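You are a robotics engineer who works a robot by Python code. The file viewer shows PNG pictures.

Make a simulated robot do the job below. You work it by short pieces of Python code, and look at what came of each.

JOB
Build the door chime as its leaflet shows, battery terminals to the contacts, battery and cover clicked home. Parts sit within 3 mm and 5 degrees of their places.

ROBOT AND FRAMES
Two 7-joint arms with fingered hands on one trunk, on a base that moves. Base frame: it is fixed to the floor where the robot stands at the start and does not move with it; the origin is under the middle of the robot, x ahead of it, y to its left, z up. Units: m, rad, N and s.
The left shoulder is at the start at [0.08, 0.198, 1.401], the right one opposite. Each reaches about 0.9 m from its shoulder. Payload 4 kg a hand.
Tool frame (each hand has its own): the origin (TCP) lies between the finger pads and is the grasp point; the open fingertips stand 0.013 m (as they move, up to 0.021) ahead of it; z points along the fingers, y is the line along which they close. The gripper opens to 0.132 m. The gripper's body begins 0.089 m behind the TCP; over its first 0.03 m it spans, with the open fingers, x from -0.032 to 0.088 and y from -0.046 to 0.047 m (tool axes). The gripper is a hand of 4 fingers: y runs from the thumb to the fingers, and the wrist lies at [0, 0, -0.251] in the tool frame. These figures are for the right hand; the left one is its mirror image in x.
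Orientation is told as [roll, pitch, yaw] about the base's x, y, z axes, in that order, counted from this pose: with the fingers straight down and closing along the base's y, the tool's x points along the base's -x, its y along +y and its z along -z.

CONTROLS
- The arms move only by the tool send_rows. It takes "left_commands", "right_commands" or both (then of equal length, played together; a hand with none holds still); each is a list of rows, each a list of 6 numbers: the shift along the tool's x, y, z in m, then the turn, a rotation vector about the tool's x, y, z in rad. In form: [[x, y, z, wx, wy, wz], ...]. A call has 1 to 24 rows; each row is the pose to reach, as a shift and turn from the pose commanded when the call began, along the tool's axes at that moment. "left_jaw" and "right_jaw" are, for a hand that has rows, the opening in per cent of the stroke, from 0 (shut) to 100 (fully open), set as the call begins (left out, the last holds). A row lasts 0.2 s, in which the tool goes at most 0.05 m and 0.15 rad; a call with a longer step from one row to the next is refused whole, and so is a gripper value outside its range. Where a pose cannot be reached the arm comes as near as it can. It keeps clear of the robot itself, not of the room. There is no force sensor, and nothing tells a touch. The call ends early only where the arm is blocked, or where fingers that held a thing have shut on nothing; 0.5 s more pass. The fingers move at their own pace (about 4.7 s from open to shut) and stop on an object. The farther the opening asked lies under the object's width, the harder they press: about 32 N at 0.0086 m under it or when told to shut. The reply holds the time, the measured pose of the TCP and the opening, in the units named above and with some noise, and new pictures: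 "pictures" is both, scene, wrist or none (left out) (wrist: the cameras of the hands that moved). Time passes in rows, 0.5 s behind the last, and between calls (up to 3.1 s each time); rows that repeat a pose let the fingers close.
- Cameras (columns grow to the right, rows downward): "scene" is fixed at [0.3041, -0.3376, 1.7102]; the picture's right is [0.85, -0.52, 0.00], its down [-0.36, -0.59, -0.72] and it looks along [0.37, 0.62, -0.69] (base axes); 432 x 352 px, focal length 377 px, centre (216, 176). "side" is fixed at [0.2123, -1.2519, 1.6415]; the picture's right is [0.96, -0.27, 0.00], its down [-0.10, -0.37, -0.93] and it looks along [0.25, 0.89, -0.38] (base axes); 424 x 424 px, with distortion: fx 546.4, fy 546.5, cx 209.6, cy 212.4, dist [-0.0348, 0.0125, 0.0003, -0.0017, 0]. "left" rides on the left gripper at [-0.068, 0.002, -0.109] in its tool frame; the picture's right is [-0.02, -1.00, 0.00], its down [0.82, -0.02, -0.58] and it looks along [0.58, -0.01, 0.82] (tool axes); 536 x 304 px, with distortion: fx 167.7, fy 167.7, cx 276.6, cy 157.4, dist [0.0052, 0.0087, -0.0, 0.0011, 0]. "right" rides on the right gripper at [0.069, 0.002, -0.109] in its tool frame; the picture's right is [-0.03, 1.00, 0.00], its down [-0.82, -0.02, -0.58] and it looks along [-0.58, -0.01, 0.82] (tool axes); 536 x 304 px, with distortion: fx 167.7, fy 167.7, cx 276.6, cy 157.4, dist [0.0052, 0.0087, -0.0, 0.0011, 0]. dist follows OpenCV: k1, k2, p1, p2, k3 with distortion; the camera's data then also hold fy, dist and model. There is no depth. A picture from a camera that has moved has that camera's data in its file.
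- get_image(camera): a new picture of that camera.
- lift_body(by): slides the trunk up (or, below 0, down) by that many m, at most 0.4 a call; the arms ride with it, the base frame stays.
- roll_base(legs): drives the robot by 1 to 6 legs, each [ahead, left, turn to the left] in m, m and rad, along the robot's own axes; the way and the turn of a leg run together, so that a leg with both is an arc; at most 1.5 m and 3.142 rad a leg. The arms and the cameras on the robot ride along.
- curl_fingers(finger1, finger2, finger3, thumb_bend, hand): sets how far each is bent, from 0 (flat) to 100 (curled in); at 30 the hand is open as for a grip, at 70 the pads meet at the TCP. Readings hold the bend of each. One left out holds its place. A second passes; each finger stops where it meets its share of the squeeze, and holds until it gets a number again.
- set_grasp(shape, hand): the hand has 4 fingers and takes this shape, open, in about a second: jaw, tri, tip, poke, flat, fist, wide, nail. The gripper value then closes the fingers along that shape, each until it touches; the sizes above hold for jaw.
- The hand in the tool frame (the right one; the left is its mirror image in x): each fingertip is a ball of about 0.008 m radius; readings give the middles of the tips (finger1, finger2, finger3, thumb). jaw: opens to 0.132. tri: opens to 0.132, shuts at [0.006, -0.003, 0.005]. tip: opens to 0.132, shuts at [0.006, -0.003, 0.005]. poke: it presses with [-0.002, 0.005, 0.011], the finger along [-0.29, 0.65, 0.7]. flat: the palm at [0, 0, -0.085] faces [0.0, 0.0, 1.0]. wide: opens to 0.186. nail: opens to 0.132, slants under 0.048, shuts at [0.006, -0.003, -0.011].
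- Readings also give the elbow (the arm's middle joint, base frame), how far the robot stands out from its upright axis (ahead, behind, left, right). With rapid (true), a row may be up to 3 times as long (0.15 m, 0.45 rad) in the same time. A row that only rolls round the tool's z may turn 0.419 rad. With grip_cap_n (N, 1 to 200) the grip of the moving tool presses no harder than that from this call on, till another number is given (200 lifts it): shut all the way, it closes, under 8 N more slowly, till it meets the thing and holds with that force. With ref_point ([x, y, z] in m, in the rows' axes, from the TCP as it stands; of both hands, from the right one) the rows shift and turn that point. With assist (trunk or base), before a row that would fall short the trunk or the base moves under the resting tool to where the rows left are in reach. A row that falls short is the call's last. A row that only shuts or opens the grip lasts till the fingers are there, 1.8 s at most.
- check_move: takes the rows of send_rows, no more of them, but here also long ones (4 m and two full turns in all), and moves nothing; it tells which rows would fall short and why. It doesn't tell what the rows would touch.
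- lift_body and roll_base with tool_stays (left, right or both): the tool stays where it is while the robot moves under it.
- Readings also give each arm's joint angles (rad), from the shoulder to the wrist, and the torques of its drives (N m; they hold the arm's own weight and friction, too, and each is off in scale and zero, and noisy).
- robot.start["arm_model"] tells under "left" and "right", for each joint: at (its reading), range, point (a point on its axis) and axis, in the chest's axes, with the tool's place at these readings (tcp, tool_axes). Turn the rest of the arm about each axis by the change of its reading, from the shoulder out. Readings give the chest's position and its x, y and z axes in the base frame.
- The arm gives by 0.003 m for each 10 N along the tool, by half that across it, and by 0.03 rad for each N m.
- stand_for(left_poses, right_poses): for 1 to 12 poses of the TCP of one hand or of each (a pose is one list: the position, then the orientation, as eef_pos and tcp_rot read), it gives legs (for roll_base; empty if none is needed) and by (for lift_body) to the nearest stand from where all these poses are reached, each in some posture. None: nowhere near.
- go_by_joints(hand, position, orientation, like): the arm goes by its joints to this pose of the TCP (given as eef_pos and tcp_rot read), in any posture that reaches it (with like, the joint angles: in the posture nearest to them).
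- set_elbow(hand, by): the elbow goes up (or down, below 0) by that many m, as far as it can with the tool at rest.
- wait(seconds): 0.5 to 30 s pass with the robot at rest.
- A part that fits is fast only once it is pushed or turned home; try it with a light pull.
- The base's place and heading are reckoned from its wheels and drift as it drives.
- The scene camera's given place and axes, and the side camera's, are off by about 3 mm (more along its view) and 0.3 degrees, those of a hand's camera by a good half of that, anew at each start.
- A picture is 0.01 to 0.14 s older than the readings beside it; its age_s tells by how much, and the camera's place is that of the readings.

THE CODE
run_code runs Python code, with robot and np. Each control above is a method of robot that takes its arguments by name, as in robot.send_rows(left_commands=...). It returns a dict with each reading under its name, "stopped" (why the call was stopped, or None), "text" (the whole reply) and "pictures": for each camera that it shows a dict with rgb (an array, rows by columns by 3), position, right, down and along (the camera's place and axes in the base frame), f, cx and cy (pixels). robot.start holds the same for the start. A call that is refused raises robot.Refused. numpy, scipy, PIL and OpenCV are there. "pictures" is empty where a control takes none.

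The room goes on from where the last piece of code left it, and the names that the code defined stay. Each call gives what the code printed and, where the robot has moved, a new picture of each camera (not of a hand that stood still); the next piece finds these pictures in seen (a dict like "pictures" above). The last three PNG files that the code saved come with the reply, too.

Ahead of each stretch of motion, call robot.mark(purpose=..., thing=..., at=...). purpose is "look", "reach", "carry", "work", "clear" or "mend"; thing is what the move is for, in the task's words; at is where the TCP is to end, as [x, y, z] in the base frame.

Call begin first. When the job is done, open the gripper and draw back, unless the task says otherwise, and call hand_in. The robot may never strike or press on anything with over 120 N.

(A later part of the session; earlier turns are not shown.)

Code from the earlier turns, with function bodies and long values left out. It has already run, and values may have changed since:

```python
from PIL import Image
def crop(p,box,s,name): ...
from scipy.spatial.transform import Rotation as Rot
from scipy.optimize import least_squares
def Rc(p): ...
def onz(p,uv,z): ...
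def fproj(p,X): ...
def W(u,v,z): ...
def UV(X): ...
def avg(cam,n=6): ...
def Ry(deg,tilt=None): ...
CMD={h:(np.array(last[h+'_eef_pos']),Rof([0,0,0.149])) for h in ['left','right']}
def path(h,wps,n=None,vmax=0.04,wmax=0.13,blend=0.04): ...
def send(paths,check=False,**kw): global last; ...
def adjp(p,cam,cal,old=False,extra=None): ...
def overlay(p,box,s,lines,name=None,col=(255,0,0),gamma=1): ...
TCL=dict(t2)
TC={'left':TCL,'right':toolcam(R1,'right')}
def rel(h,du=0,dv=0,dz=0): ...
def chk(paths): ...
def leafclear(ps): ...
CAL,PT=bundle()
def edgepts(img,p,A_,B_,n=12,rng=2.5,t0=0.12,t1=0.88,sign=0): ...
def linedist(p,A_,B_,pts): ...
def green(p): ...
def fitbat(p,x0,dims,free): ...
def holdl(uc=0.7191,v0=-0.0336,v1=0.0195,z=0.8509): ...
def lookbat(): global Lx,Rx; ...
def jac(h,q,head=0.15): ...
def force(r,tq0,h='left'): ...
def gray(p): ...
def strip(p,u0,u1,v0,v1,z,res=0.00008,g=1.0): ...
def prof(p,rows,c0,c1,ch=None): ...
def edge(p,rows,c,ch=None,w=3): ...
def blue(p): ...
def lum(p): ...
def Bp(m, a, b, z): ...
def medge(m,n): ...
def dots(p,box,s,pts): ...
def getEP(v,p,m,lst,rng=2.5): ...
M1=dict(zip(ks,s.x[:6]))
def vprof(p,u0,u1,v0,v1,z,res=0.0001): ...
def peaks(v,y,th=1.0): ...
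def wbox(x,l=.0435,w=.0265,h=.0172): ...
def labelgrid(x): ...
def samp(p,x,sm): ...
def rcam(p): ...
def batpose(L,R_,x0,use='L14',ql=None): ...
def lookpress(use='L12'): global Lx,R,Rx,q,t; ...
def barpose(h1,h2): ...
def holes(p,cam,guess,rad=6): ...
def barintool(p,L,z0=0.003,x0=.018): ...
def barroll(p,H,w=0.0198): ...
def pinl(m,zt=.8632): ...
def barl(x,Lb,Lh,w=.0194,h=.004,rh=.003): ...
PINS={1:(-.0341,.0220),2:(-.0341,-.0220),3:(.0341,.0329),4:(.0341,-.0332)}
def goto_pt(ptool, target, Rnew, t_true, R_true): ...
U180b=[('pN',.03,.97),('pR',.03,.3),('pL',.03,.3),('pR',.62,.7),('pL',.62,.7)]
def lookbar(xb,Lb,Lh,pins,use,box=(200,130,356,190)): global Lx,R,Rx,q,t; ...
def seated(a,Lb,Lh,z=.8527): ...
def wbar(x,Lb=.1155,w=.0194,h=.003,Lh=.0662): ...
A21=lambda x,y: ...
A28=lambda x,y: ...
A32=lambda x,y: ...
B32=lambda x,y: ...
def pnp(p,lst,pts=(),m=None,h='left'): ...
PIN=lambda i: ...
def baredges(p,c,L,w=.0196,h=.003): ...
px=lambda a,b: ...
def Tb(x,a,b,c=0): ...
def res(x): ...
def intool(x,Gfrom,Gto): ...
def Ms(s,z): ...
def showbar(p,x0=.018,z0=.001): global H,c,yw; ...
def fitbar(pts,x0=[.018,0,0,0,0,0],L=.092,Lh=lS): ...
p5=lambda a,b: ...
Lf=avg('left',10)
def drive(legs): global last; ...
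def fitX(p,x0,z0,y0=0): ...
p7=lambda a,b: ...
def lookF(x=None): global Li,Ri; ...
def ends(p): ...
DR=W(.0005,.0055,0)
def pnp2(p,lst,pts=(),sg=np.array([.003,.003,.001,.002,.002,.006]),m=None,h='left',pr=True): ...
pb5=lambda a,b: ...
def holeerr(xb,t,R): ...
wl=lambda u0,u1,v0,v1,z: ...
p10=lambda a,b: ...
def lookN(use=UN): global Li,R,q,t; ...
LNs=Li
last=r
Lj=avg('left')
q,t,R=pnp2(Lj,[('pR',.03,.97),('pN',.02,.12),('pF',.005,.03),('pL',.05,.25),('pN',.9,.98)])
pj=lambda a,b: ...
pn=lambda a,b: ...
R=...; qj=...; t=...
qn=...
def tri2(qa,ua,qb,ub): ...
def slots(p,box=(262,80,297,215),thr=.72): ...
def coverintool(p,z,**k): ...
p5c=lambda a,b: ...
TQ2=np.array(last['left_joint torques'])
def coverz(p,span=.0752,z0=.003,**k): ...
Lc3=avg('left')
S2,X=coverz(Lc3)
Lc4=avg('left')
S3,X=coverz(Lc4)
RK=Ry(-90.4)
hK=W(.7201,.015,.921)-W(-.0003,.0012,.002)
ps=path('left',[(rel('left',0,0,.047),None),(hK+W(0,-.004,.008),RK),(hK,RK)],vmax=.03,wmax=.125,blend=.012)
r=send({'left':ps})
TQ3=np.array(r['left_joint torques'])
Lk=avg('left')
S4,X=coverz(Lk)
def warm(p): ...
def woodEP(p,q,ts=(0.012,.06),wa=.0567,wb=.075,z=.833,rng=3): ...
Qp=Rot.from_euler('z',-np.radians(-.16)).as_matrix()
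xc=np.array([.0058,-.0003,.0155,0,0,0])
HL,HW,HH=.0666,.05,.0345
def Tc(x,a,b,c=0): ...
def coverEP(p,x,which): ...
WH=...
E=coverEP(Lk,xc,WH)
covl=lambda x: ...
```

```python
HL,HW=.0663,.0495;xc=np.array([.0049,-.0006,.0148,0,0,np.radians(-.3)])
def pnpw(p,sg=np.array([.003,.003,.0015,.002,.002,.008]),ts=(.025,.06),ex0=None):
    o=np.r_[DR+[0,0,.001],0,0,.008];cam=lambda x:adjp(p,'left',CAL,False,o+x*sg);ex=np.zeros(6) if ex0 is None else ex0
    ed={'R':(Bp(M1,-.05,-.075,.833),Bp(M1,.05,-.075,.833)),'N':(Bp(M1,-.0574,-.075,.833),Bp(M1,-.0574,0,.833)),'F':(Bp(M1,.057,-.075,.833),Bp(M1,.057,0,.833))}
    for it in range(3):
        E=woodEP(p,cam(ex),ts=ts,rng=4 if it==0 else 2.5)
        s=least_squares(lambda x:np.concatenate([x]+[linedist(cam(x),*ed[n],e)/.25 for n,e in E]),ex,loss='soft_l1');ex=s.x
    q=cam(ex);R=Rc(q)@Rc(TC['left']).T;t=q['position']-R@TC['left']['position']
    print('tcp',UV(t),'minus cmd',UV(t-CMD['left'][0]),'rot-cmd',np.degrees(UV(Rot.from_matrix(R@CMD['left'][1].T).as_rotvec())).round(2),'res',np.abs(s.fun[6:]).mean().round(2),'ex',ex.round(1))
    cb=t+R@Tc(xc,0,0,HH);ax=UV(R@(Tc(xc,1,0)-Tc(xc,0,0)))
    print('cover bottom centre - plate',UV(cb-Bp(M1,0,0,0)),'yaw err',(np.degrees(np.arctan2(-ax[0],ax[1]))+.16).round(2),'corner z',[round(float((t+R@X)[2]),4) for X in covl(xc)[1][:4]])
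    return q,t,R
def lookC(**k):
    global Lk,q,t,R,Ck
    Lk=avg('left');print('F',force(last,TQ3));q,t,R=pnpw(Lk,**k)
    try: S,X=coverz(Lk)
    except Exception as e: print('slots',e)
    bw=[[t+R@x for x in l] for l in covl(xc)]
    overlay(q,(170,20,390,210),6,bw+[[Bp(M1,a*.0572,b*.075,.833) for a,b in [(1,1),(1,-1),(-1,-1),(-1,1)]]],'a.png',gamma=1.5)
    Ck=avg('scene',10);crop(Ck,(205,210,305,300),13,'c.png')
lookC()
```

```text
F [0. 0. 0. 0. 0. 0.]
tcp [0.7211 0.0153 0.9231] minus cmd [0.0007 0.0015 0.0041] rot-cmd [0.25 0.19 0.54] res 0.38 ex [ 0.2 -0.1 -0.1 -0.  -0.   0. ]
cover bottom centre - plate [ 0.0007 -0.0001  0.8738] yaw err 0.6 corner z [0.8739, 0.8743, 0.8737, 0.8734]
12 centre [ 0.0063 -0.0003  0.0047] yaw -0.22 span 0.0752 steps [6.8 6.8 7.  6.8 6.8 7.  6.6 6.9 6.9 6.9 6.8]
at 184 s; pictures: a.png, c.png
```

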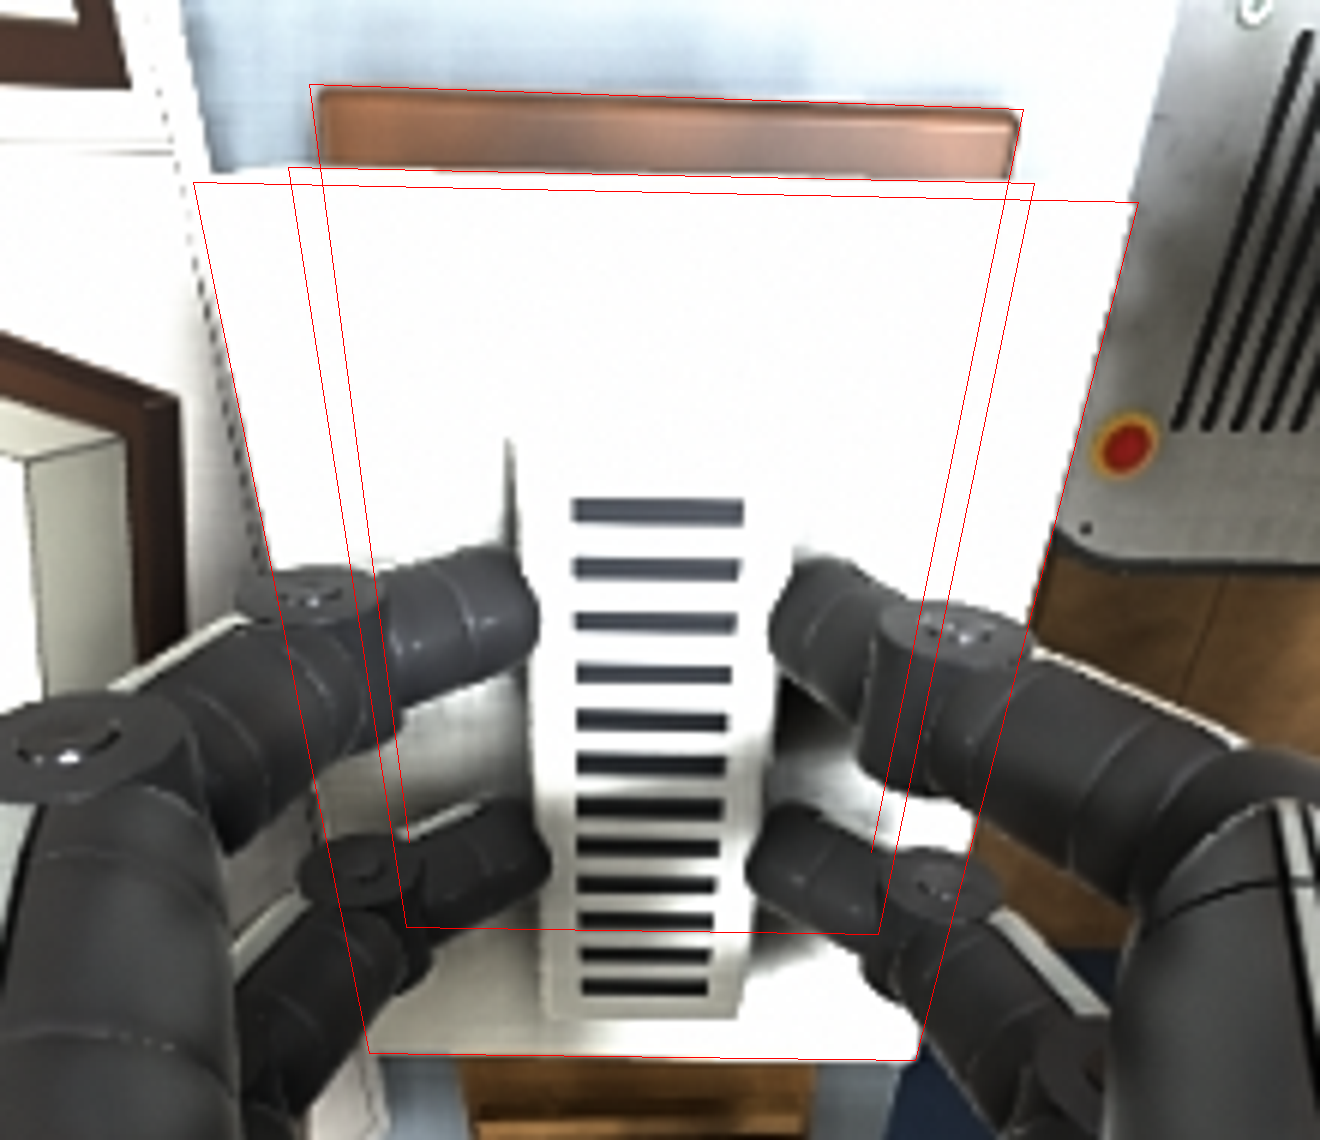

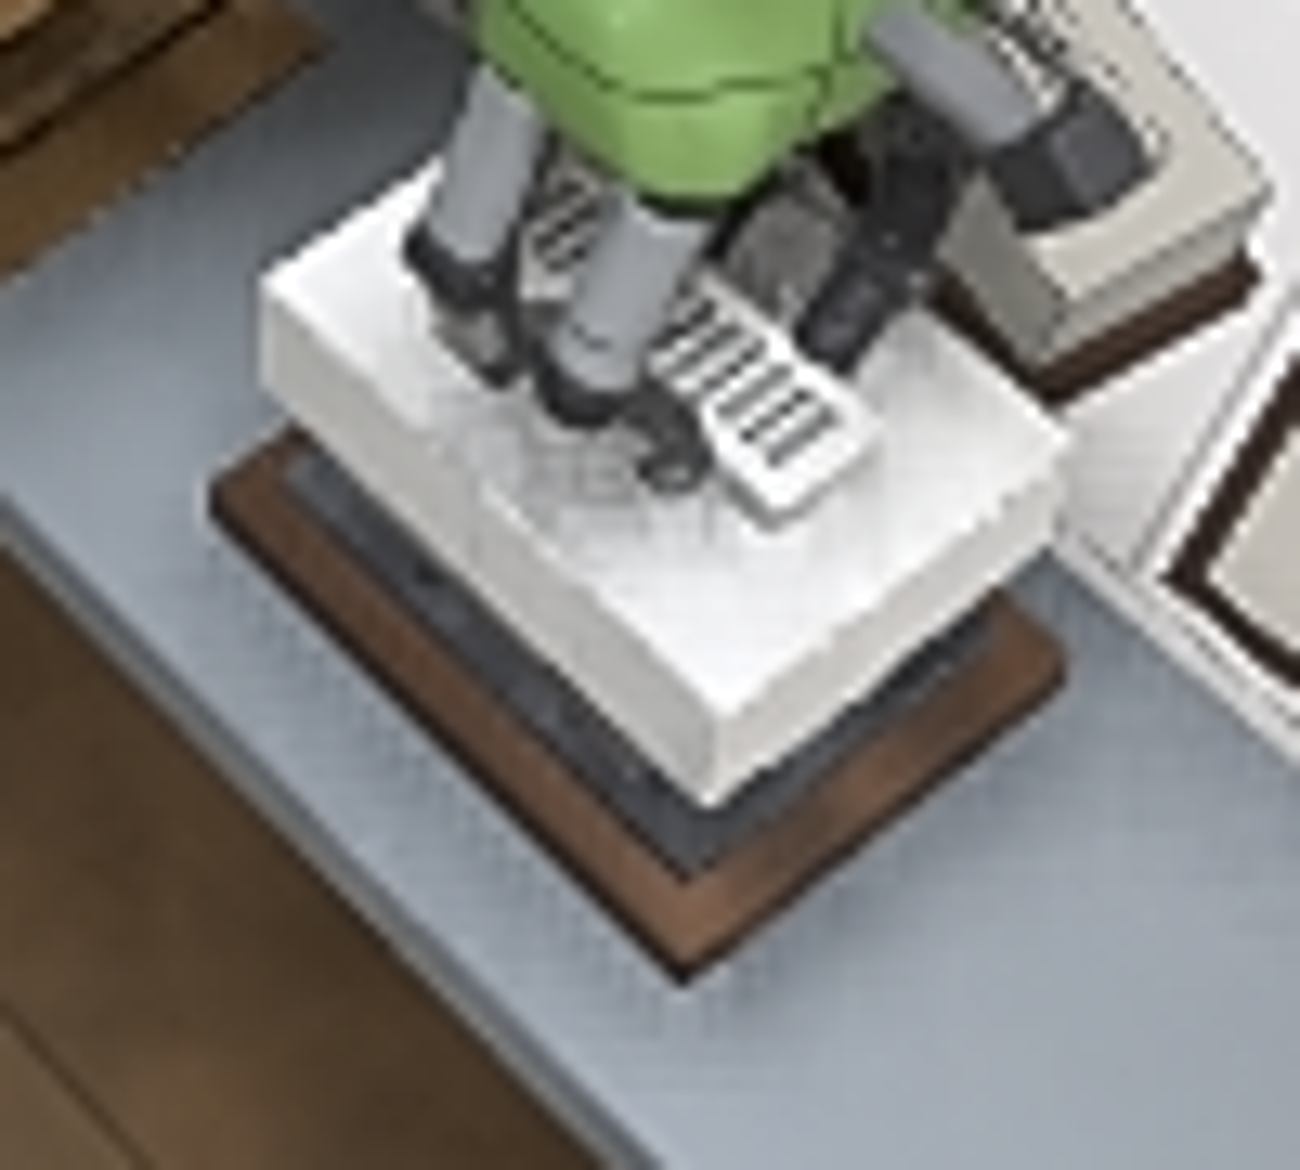

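```python
RK=Ry(-90.95)
r=send({'left':path('left',[(rel('left',0,0,-.028),RK)],n=5)})
lookC()
```

```text
left cmd [0.7204 0.0138 0.891 ] meas [0.7193 0.012  0.8942] bycam [0.72   0.0109 0.8947] rot err [-0.     0.002  0.001] w 0.0277
  q [-0.436, 0.0, 1.182, 0.613, 0.81, -2.25, 1.23] tq [0.3, 12.67, 13.42, 6.95, -0.04, 0.03, -0.01] bend [62.0, 63.0, 62.0, 61.0] 
  tips [[-0.0173, 0.0213, 0.005], [0.0174, 0.0208, 0.0047], [0.0182, -0.0212, 0.0053], [-0.0179, -0.021, 0.0056]]
stopped None clock 185.8 chest [0.206, 0.0463, 1.3125]
["left joints allow a turn about the tool's z of: [4.538, -1.92]"]
F [ 0.69 -0.21 -0.17  0.04  0.01 -0.03]
tcp [0.7203 0.0159 0.8952] minus cmd [-0.0001  0.0021  0.0042] rot-cmd [ 0.04 -0.01  0.51] res 0.3 ex [ 0.1 -0.1 -0.3  0.  -0.  -0.4]
cover bottom centre - plate [0.0002 0.0003 0.8459] yaw err 0.02 corner z [0.846, 0.8459, 0.8458, 0.8459]
12 centre [ 0.0063 -0.0003  0.0047] yaw -0.24 span 0.0752 steps [6.8 6.8 7.  6.8 6.8 7.1 6.6 6.9 6.9 6.9 6.8]
at 186 s; pictures: scene, left, side, a.png, c.png
```

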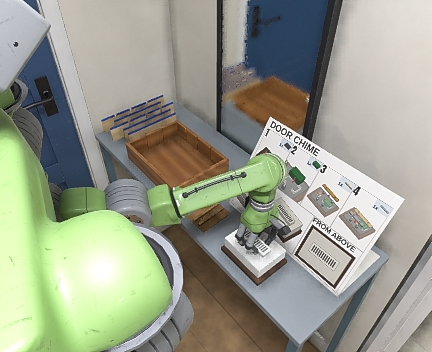

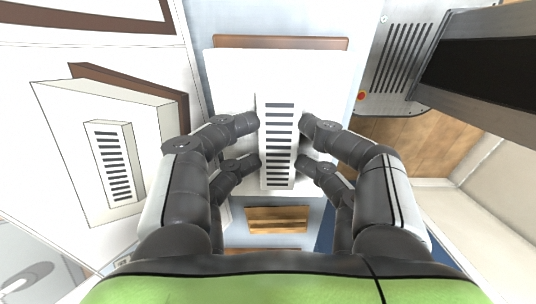

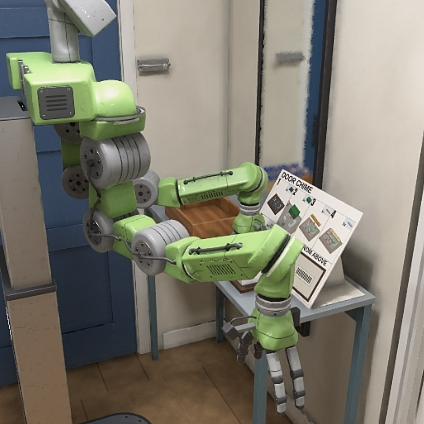

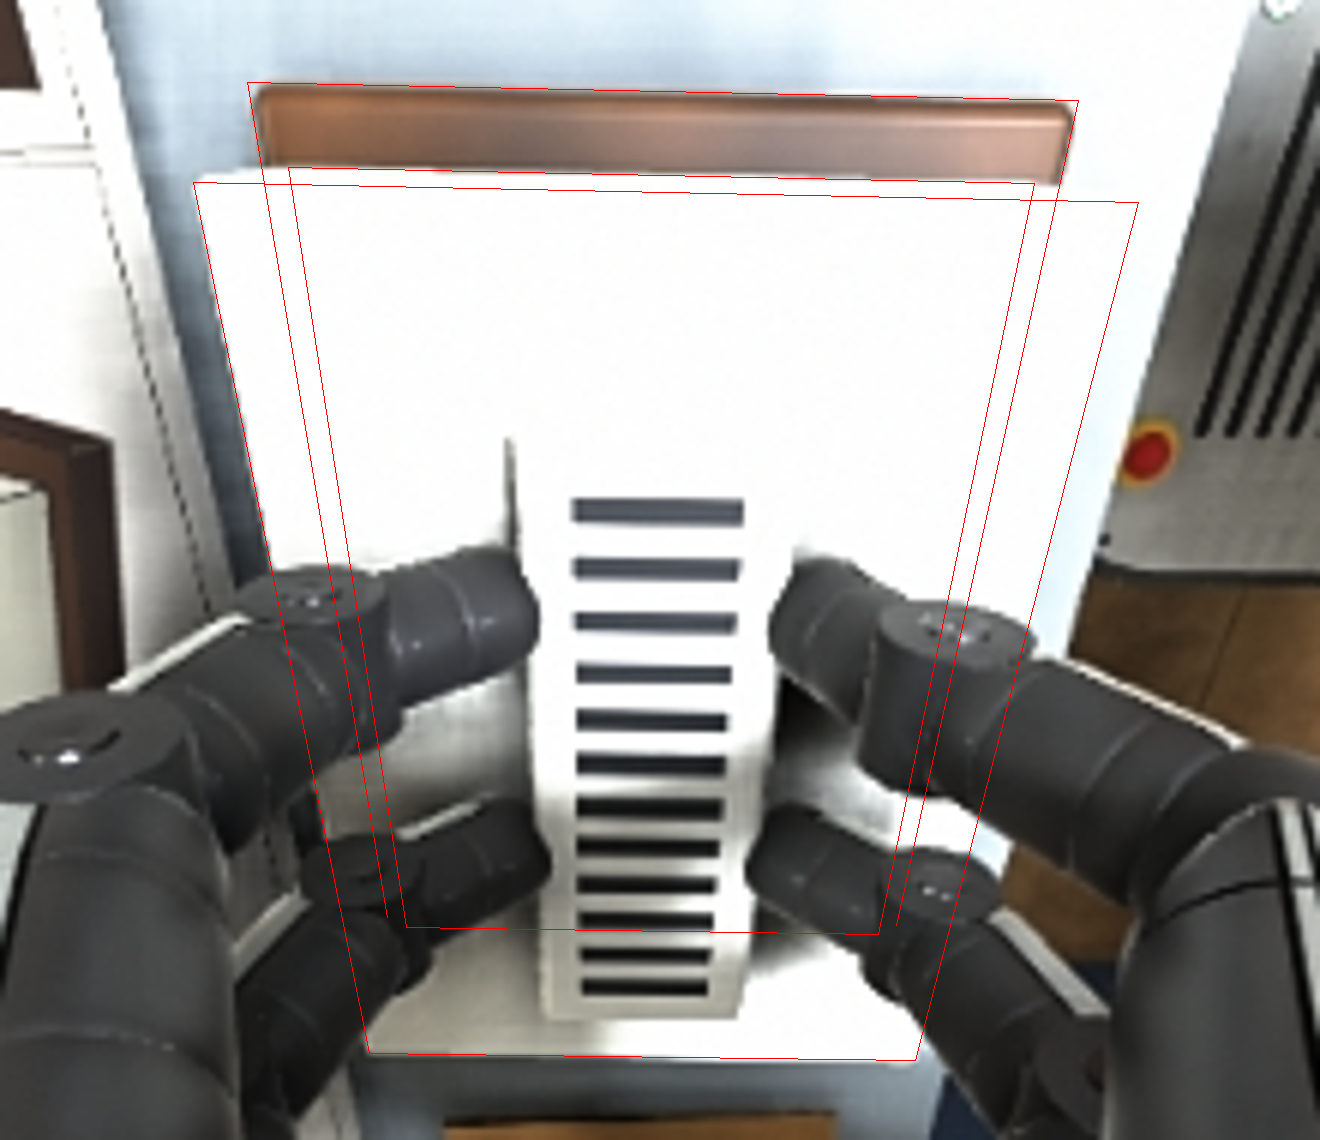

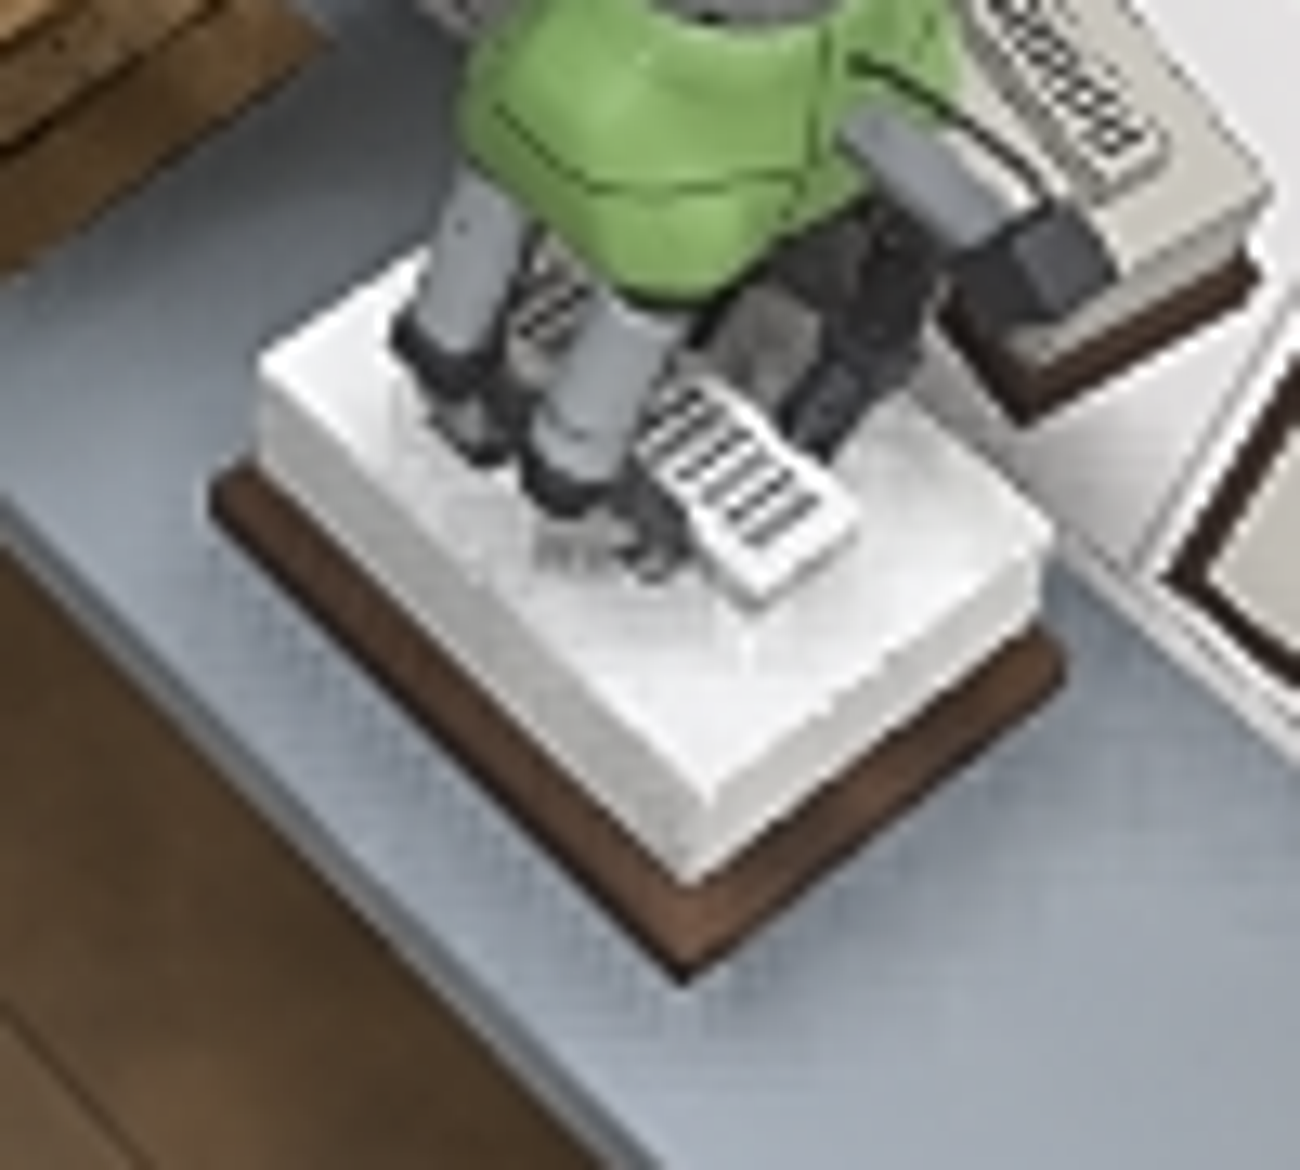

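```python
Ck0=Ck;TQ3=(TQ3+np.array(last['left_joint torques']))/2
robot.mark(purpose='work',thing='cover',at=rel('left',0,0,-.013).tolist())
r=send({'left':path('left',[(rel('left',0,0,-.010),RK)],n=4)})
lookC()
```

```text
left cmd [0.7204 0.0138 0.881 ] meas [0.7188 0.0121 0.885 ] bycam [0.7191 0.0112 0.8859] rot err [-0.003 -0.001  0.   ] w 0.0292
  q [-0.438, -0.003, 1.159, 0.623, 0.789, -2.217, 1.211] tq [0.74, 11.82, 11.7, 5.95, -0.4, 0.09, -0.03] bend [62.0, 63.0, 62.0, 61.0] 
  tips [[-0.0173, 0.0213, 0.005], [0.0174, 0.0208, 0.0047], [0.0182, -0.0212, 0.0053], [-0.0185, -0.0215, 0.0037]]
stopped None clock 187.0 chest [0.2058, 0.0475, 1.3115]
["left joints allow a turn about the tool's z of: [4.538, -1.92]"]
F [-2.11 -0.39  4.35 -0.03 -0.    0.01]
tcp [0.7196 0.0154 0.8865] minus cmd [-0.0008  0.0016  0.0055] rot-cmd [-0.11 -0.22  0.55] res 0.28 ex [ 0.2 -0.3 -0.2 -0.  -0.  -0.2]
cover bottom centre - plate [-0.0004 -0.0003  0.8372] yaw err 0.06 corner z [0.8373, 0.8369, 0.8371, 0.8375]
12 centre [ 0.0065 -0.0003  0.005 ] yaw -0.48 span 0.0752 steps [6.8 6.8 7.  6.8 6.7 7.1 6.6 6.9 6.9 6.9 6.8]
at 187 s; pictures: scene, left, side, a.png, c.png
```

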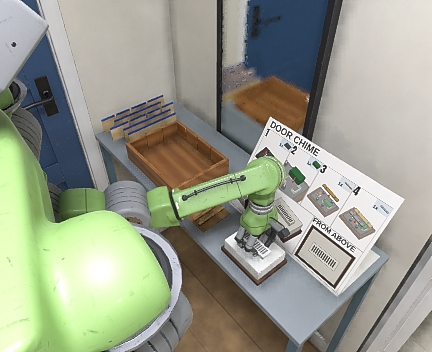

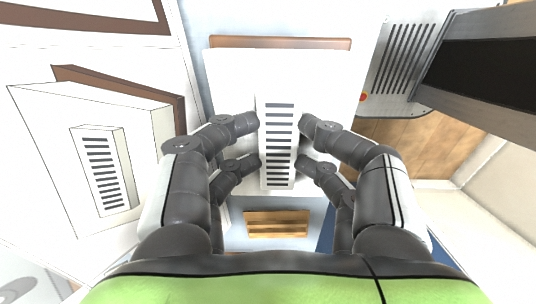

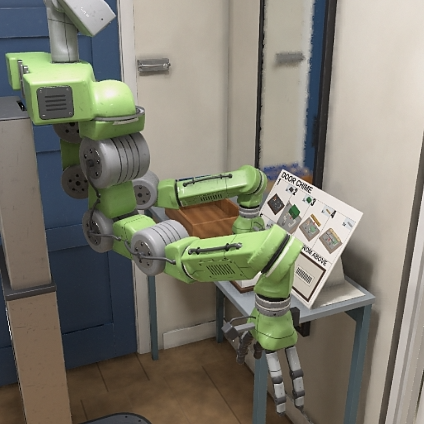

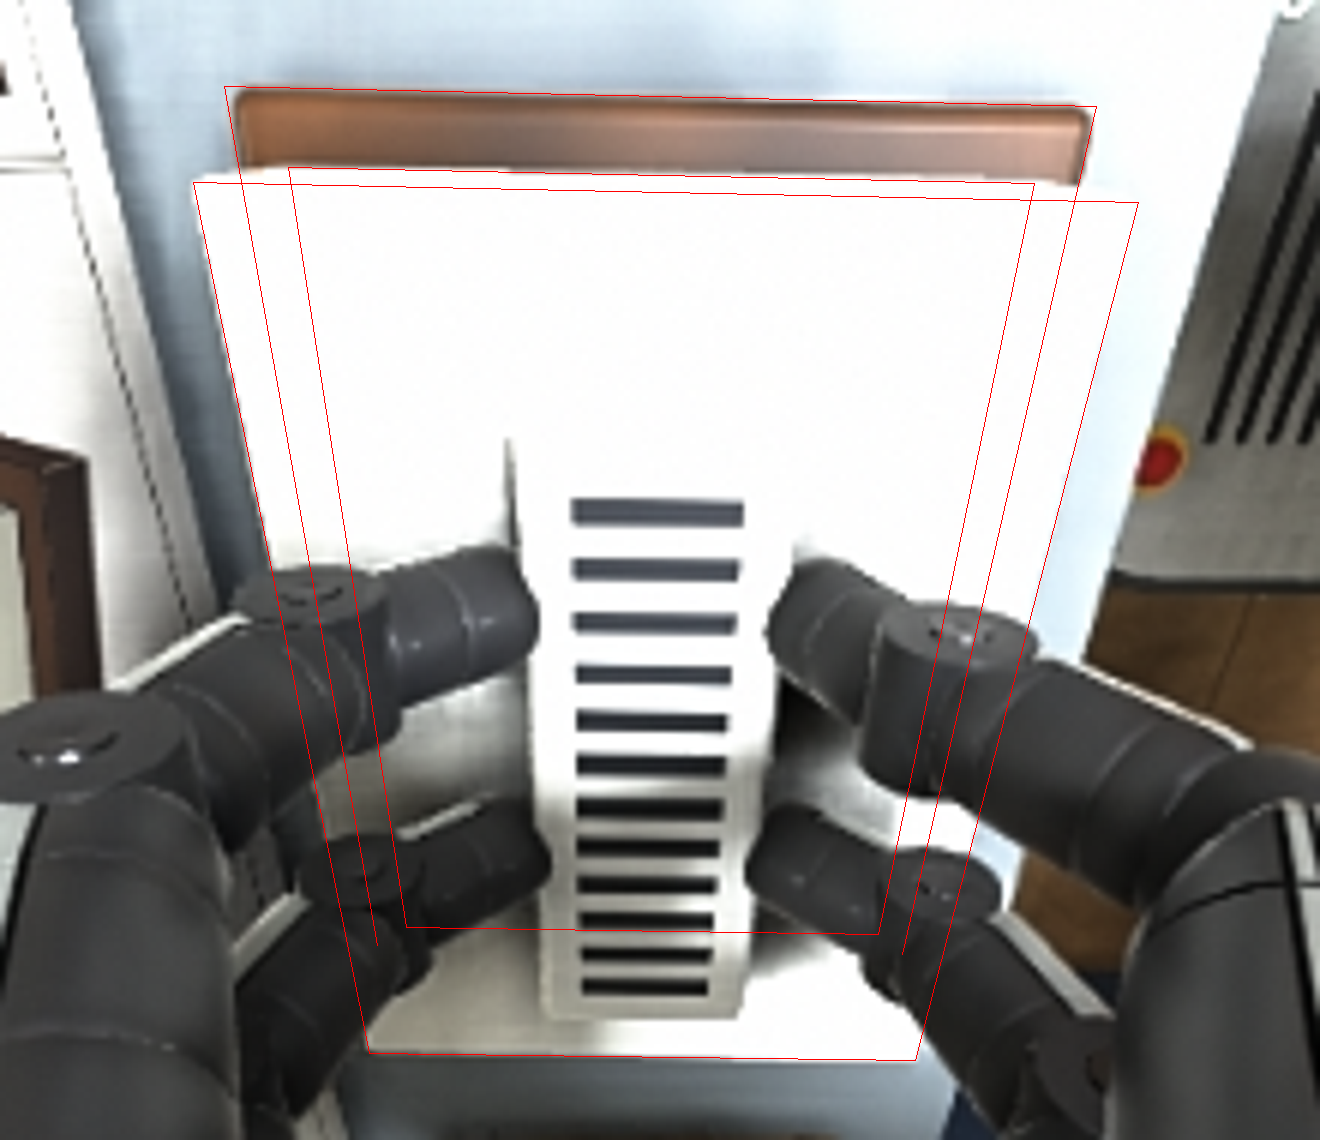

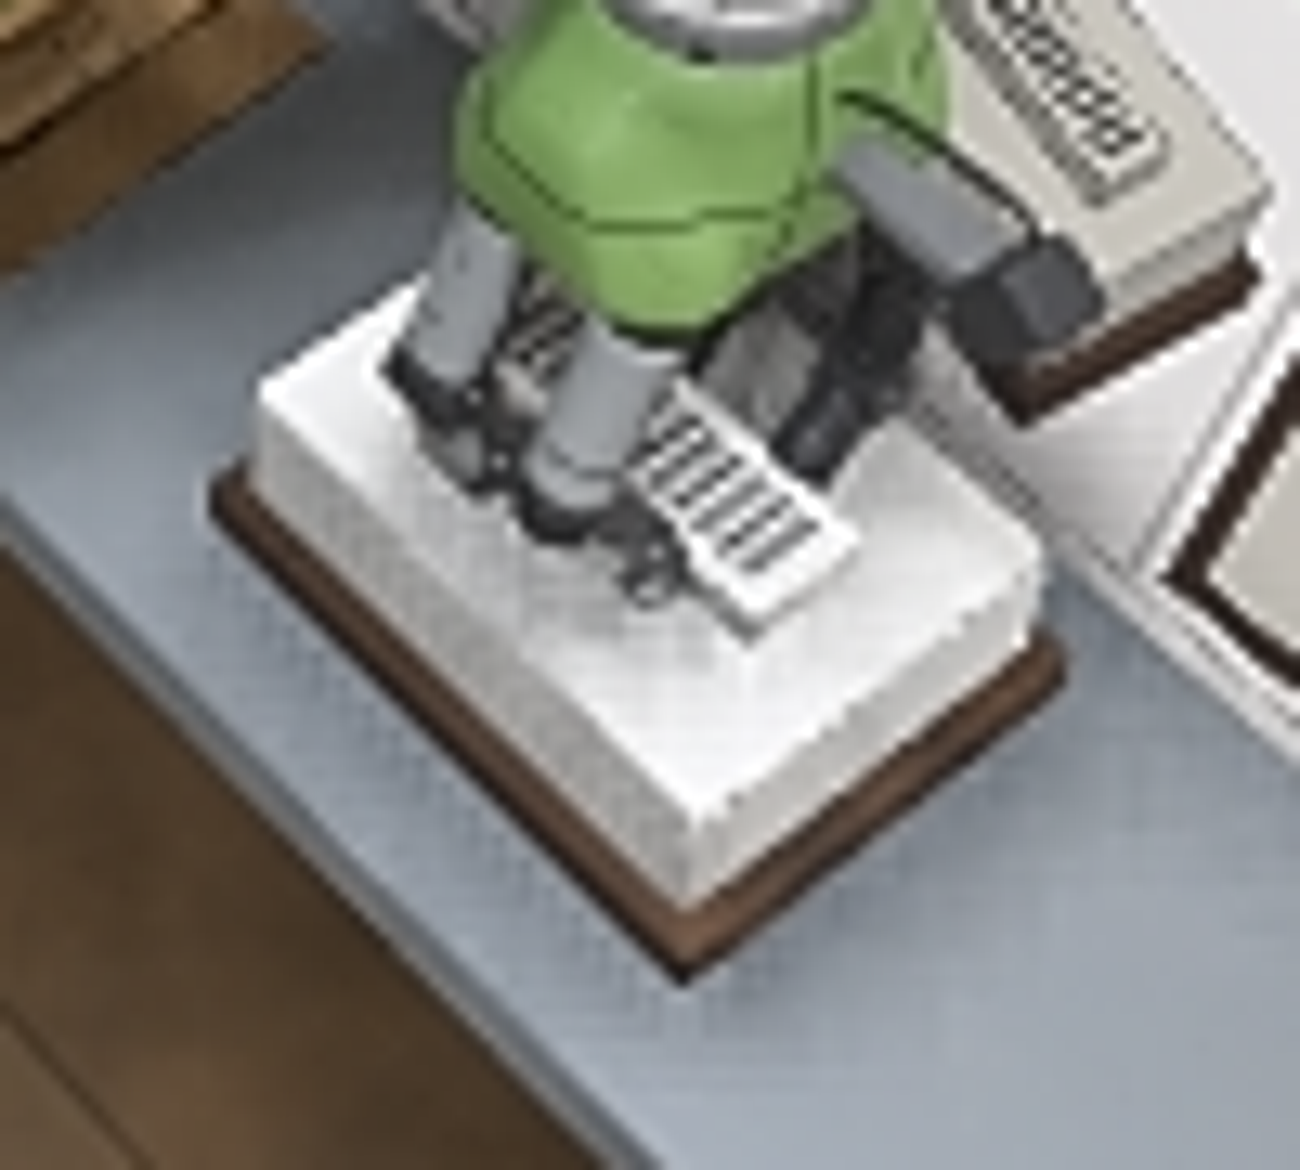

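```python
Ck1=Ck
r=send({'left':path('left',[(rel('left',0,0,-.010),RK)],n=4)})
lookC()
```

```text
left cmd [0.7204 0.0138 0.871 ] meas [0.7191 0.0119 0.8845] bycam [0.7195 0.0105 0.8838] rot err [ 0.002 -0.012  0.002] w 0.0297
  q [-0.44, 0.007, 1.145, 0.621, 0.775, -2.203, 1.204] tq [-0.73, 4.32, 2.88, 0.06, 0.52, 1.06, 0.02] bend [63.0, 63.0, 62.0, 61.0] 
  tips [[-0.0179, 0.0198, 0.0049], [0.0184, 0.0206, 0.0054], [0.0177, -0.0222, 0.0042], [-0.0185, -0.0215, 0.0037]]
stopped None clock 188.0 chest [0.2016, 0.0468, 1.3121]
["left joints allow a turn about the tool's z of: [4.538, -1.92]"]
F [-3.27  3.98 24.31 -0.02 -0.08 -0.04]
tcp [0.7197 0.0153 0.8859] minus cmd [-0.0007  0.0015  0.0149] rot-cmd [-0.03 -0.7   0.63] res 0.28 ex [ 0.2 -0.1  0.8 -0.  -0.  -0.2]
cover bottom centre - plate [ 0.0001 -0.0004  0.8366] yaw err 0.14 corner z [0.8371, 0.8359, 0.836, 0.8372]
12 centre [ 0.0067 -0.0006  0.0047] yaw -0.39 span 0.0751 steps [6.7 6.8 7.  6.8 6.6 7.  6.7 6.9 7.  6.8 6.7]
at 188 s; pictures: scene, side, a.png, c.png
```

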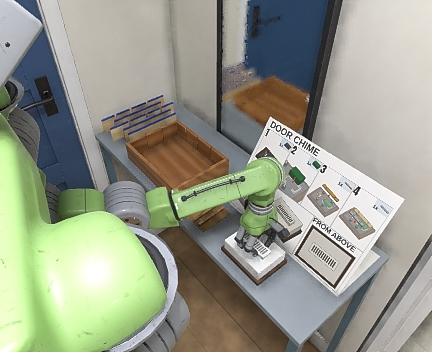

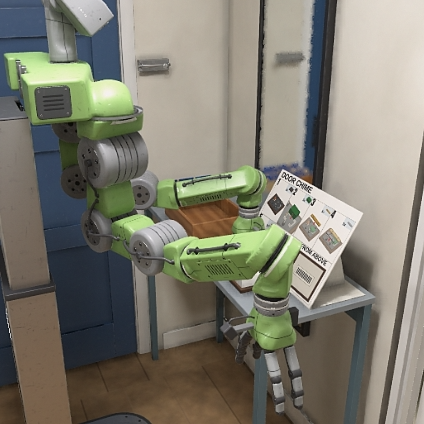

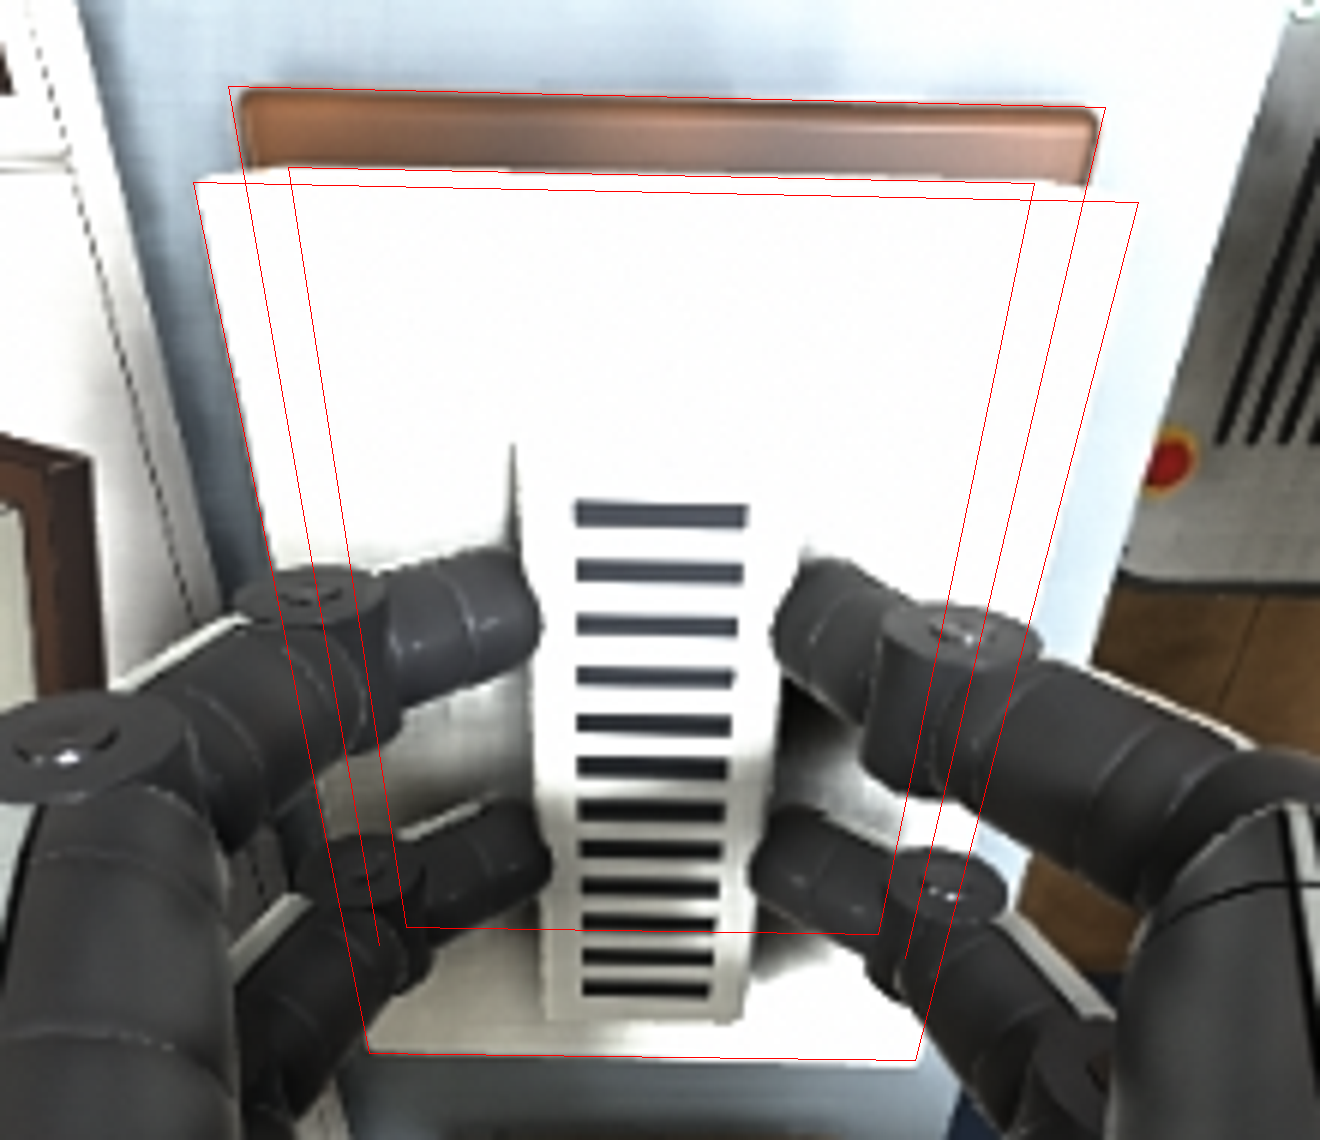

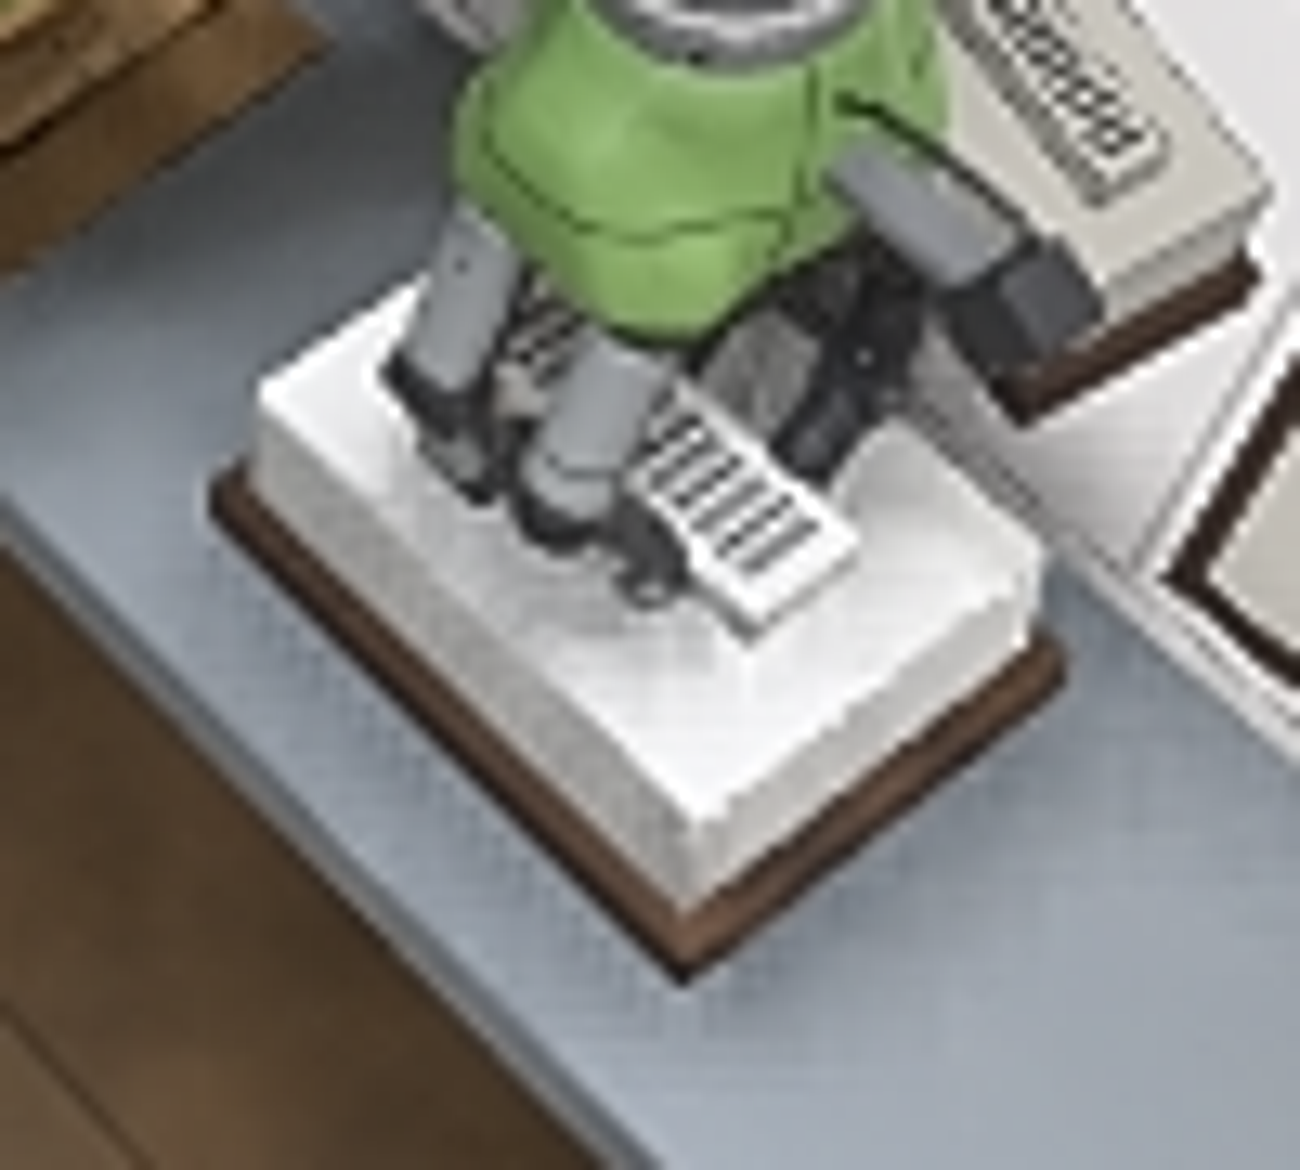

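```python
qc2,_,_=pnp2(Lc3,[('pN',.03,.97),('pR',.03,.2),('pL',.03,.2)],[(Bp(M1,*PINS[2],.8628),np.array([436.,130.5]))][:0],sg=np.array([.003,.003,.0015,.002,.002,.01]))
qc4,_,_=pnp2(Lc4,[('pN',.03,.97),('pR',.03,.25),('pL',.03,.3)],sg=np.array([.003,.003,.0015,.002,.002,.01]))
pa,pb=M1['pa'],M1['pb']
rect_=lambda a,b,z:[Bp(M1,sa*a,sb*b,z) for sa,sb in [(1,1),(1,-1),(-1,-1),(-1,1),(1,1)]]
ims=[]
for q_,box in ((qc2,(345,80,395,135)),(qc4,(338,76,388,131))):
    ims.append(np.vstack([np.array(overlay(q_,box,13,[rect_(pa,pb,.8417),rect_(pa,pb,.8337)],gamma=.8)),np.array(overlay(q_,box,13,[],gamma=.8))]))
Image.fromarray(np.hstack(ims)).save('a.png')
qf2,_,_=pnp(Lf,U180b)
Image.fromarray(np.vstack([np.array(overlay(qf2,(240,110,330,140),15,[rect_(pa,pb,.8417),rect_(pa,pb,.8337),rect_(.0567,.075,.8187),rect_(.0567,.075,.8337)])),np.array(overlay(qf2,(240,110,330,140),15,[]))])).save('b.png')
```

```text
pnp tcp [ 0.7001 -0.1203  0.8694] minus cmd [-0.0203 -0.1341 -0.0016] rot-cmd [ -0.48   0.08 -89.51] res 3.15 ex [ 1.  -0.5  0.3  0.  -0.   0.2]
pnp tcp [ 0.6982 -0.1215  0.8856] minus cmd [-0.0222 -0.1353  0.0146] rot-cmd [ -0.33   0.15 -89.69] res 1.93 ex [ 0.9 -1.   1.1  0.3 -0.1 -0.2]
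pnp tcp [0.6696 0.022  0.8842] minus cmd [-0.0508  0.0082  0.0132] rot-cmd [ -3.07   3.06 -89.51] res 0.53
at 188 s; pictures: a.png, b.png
```

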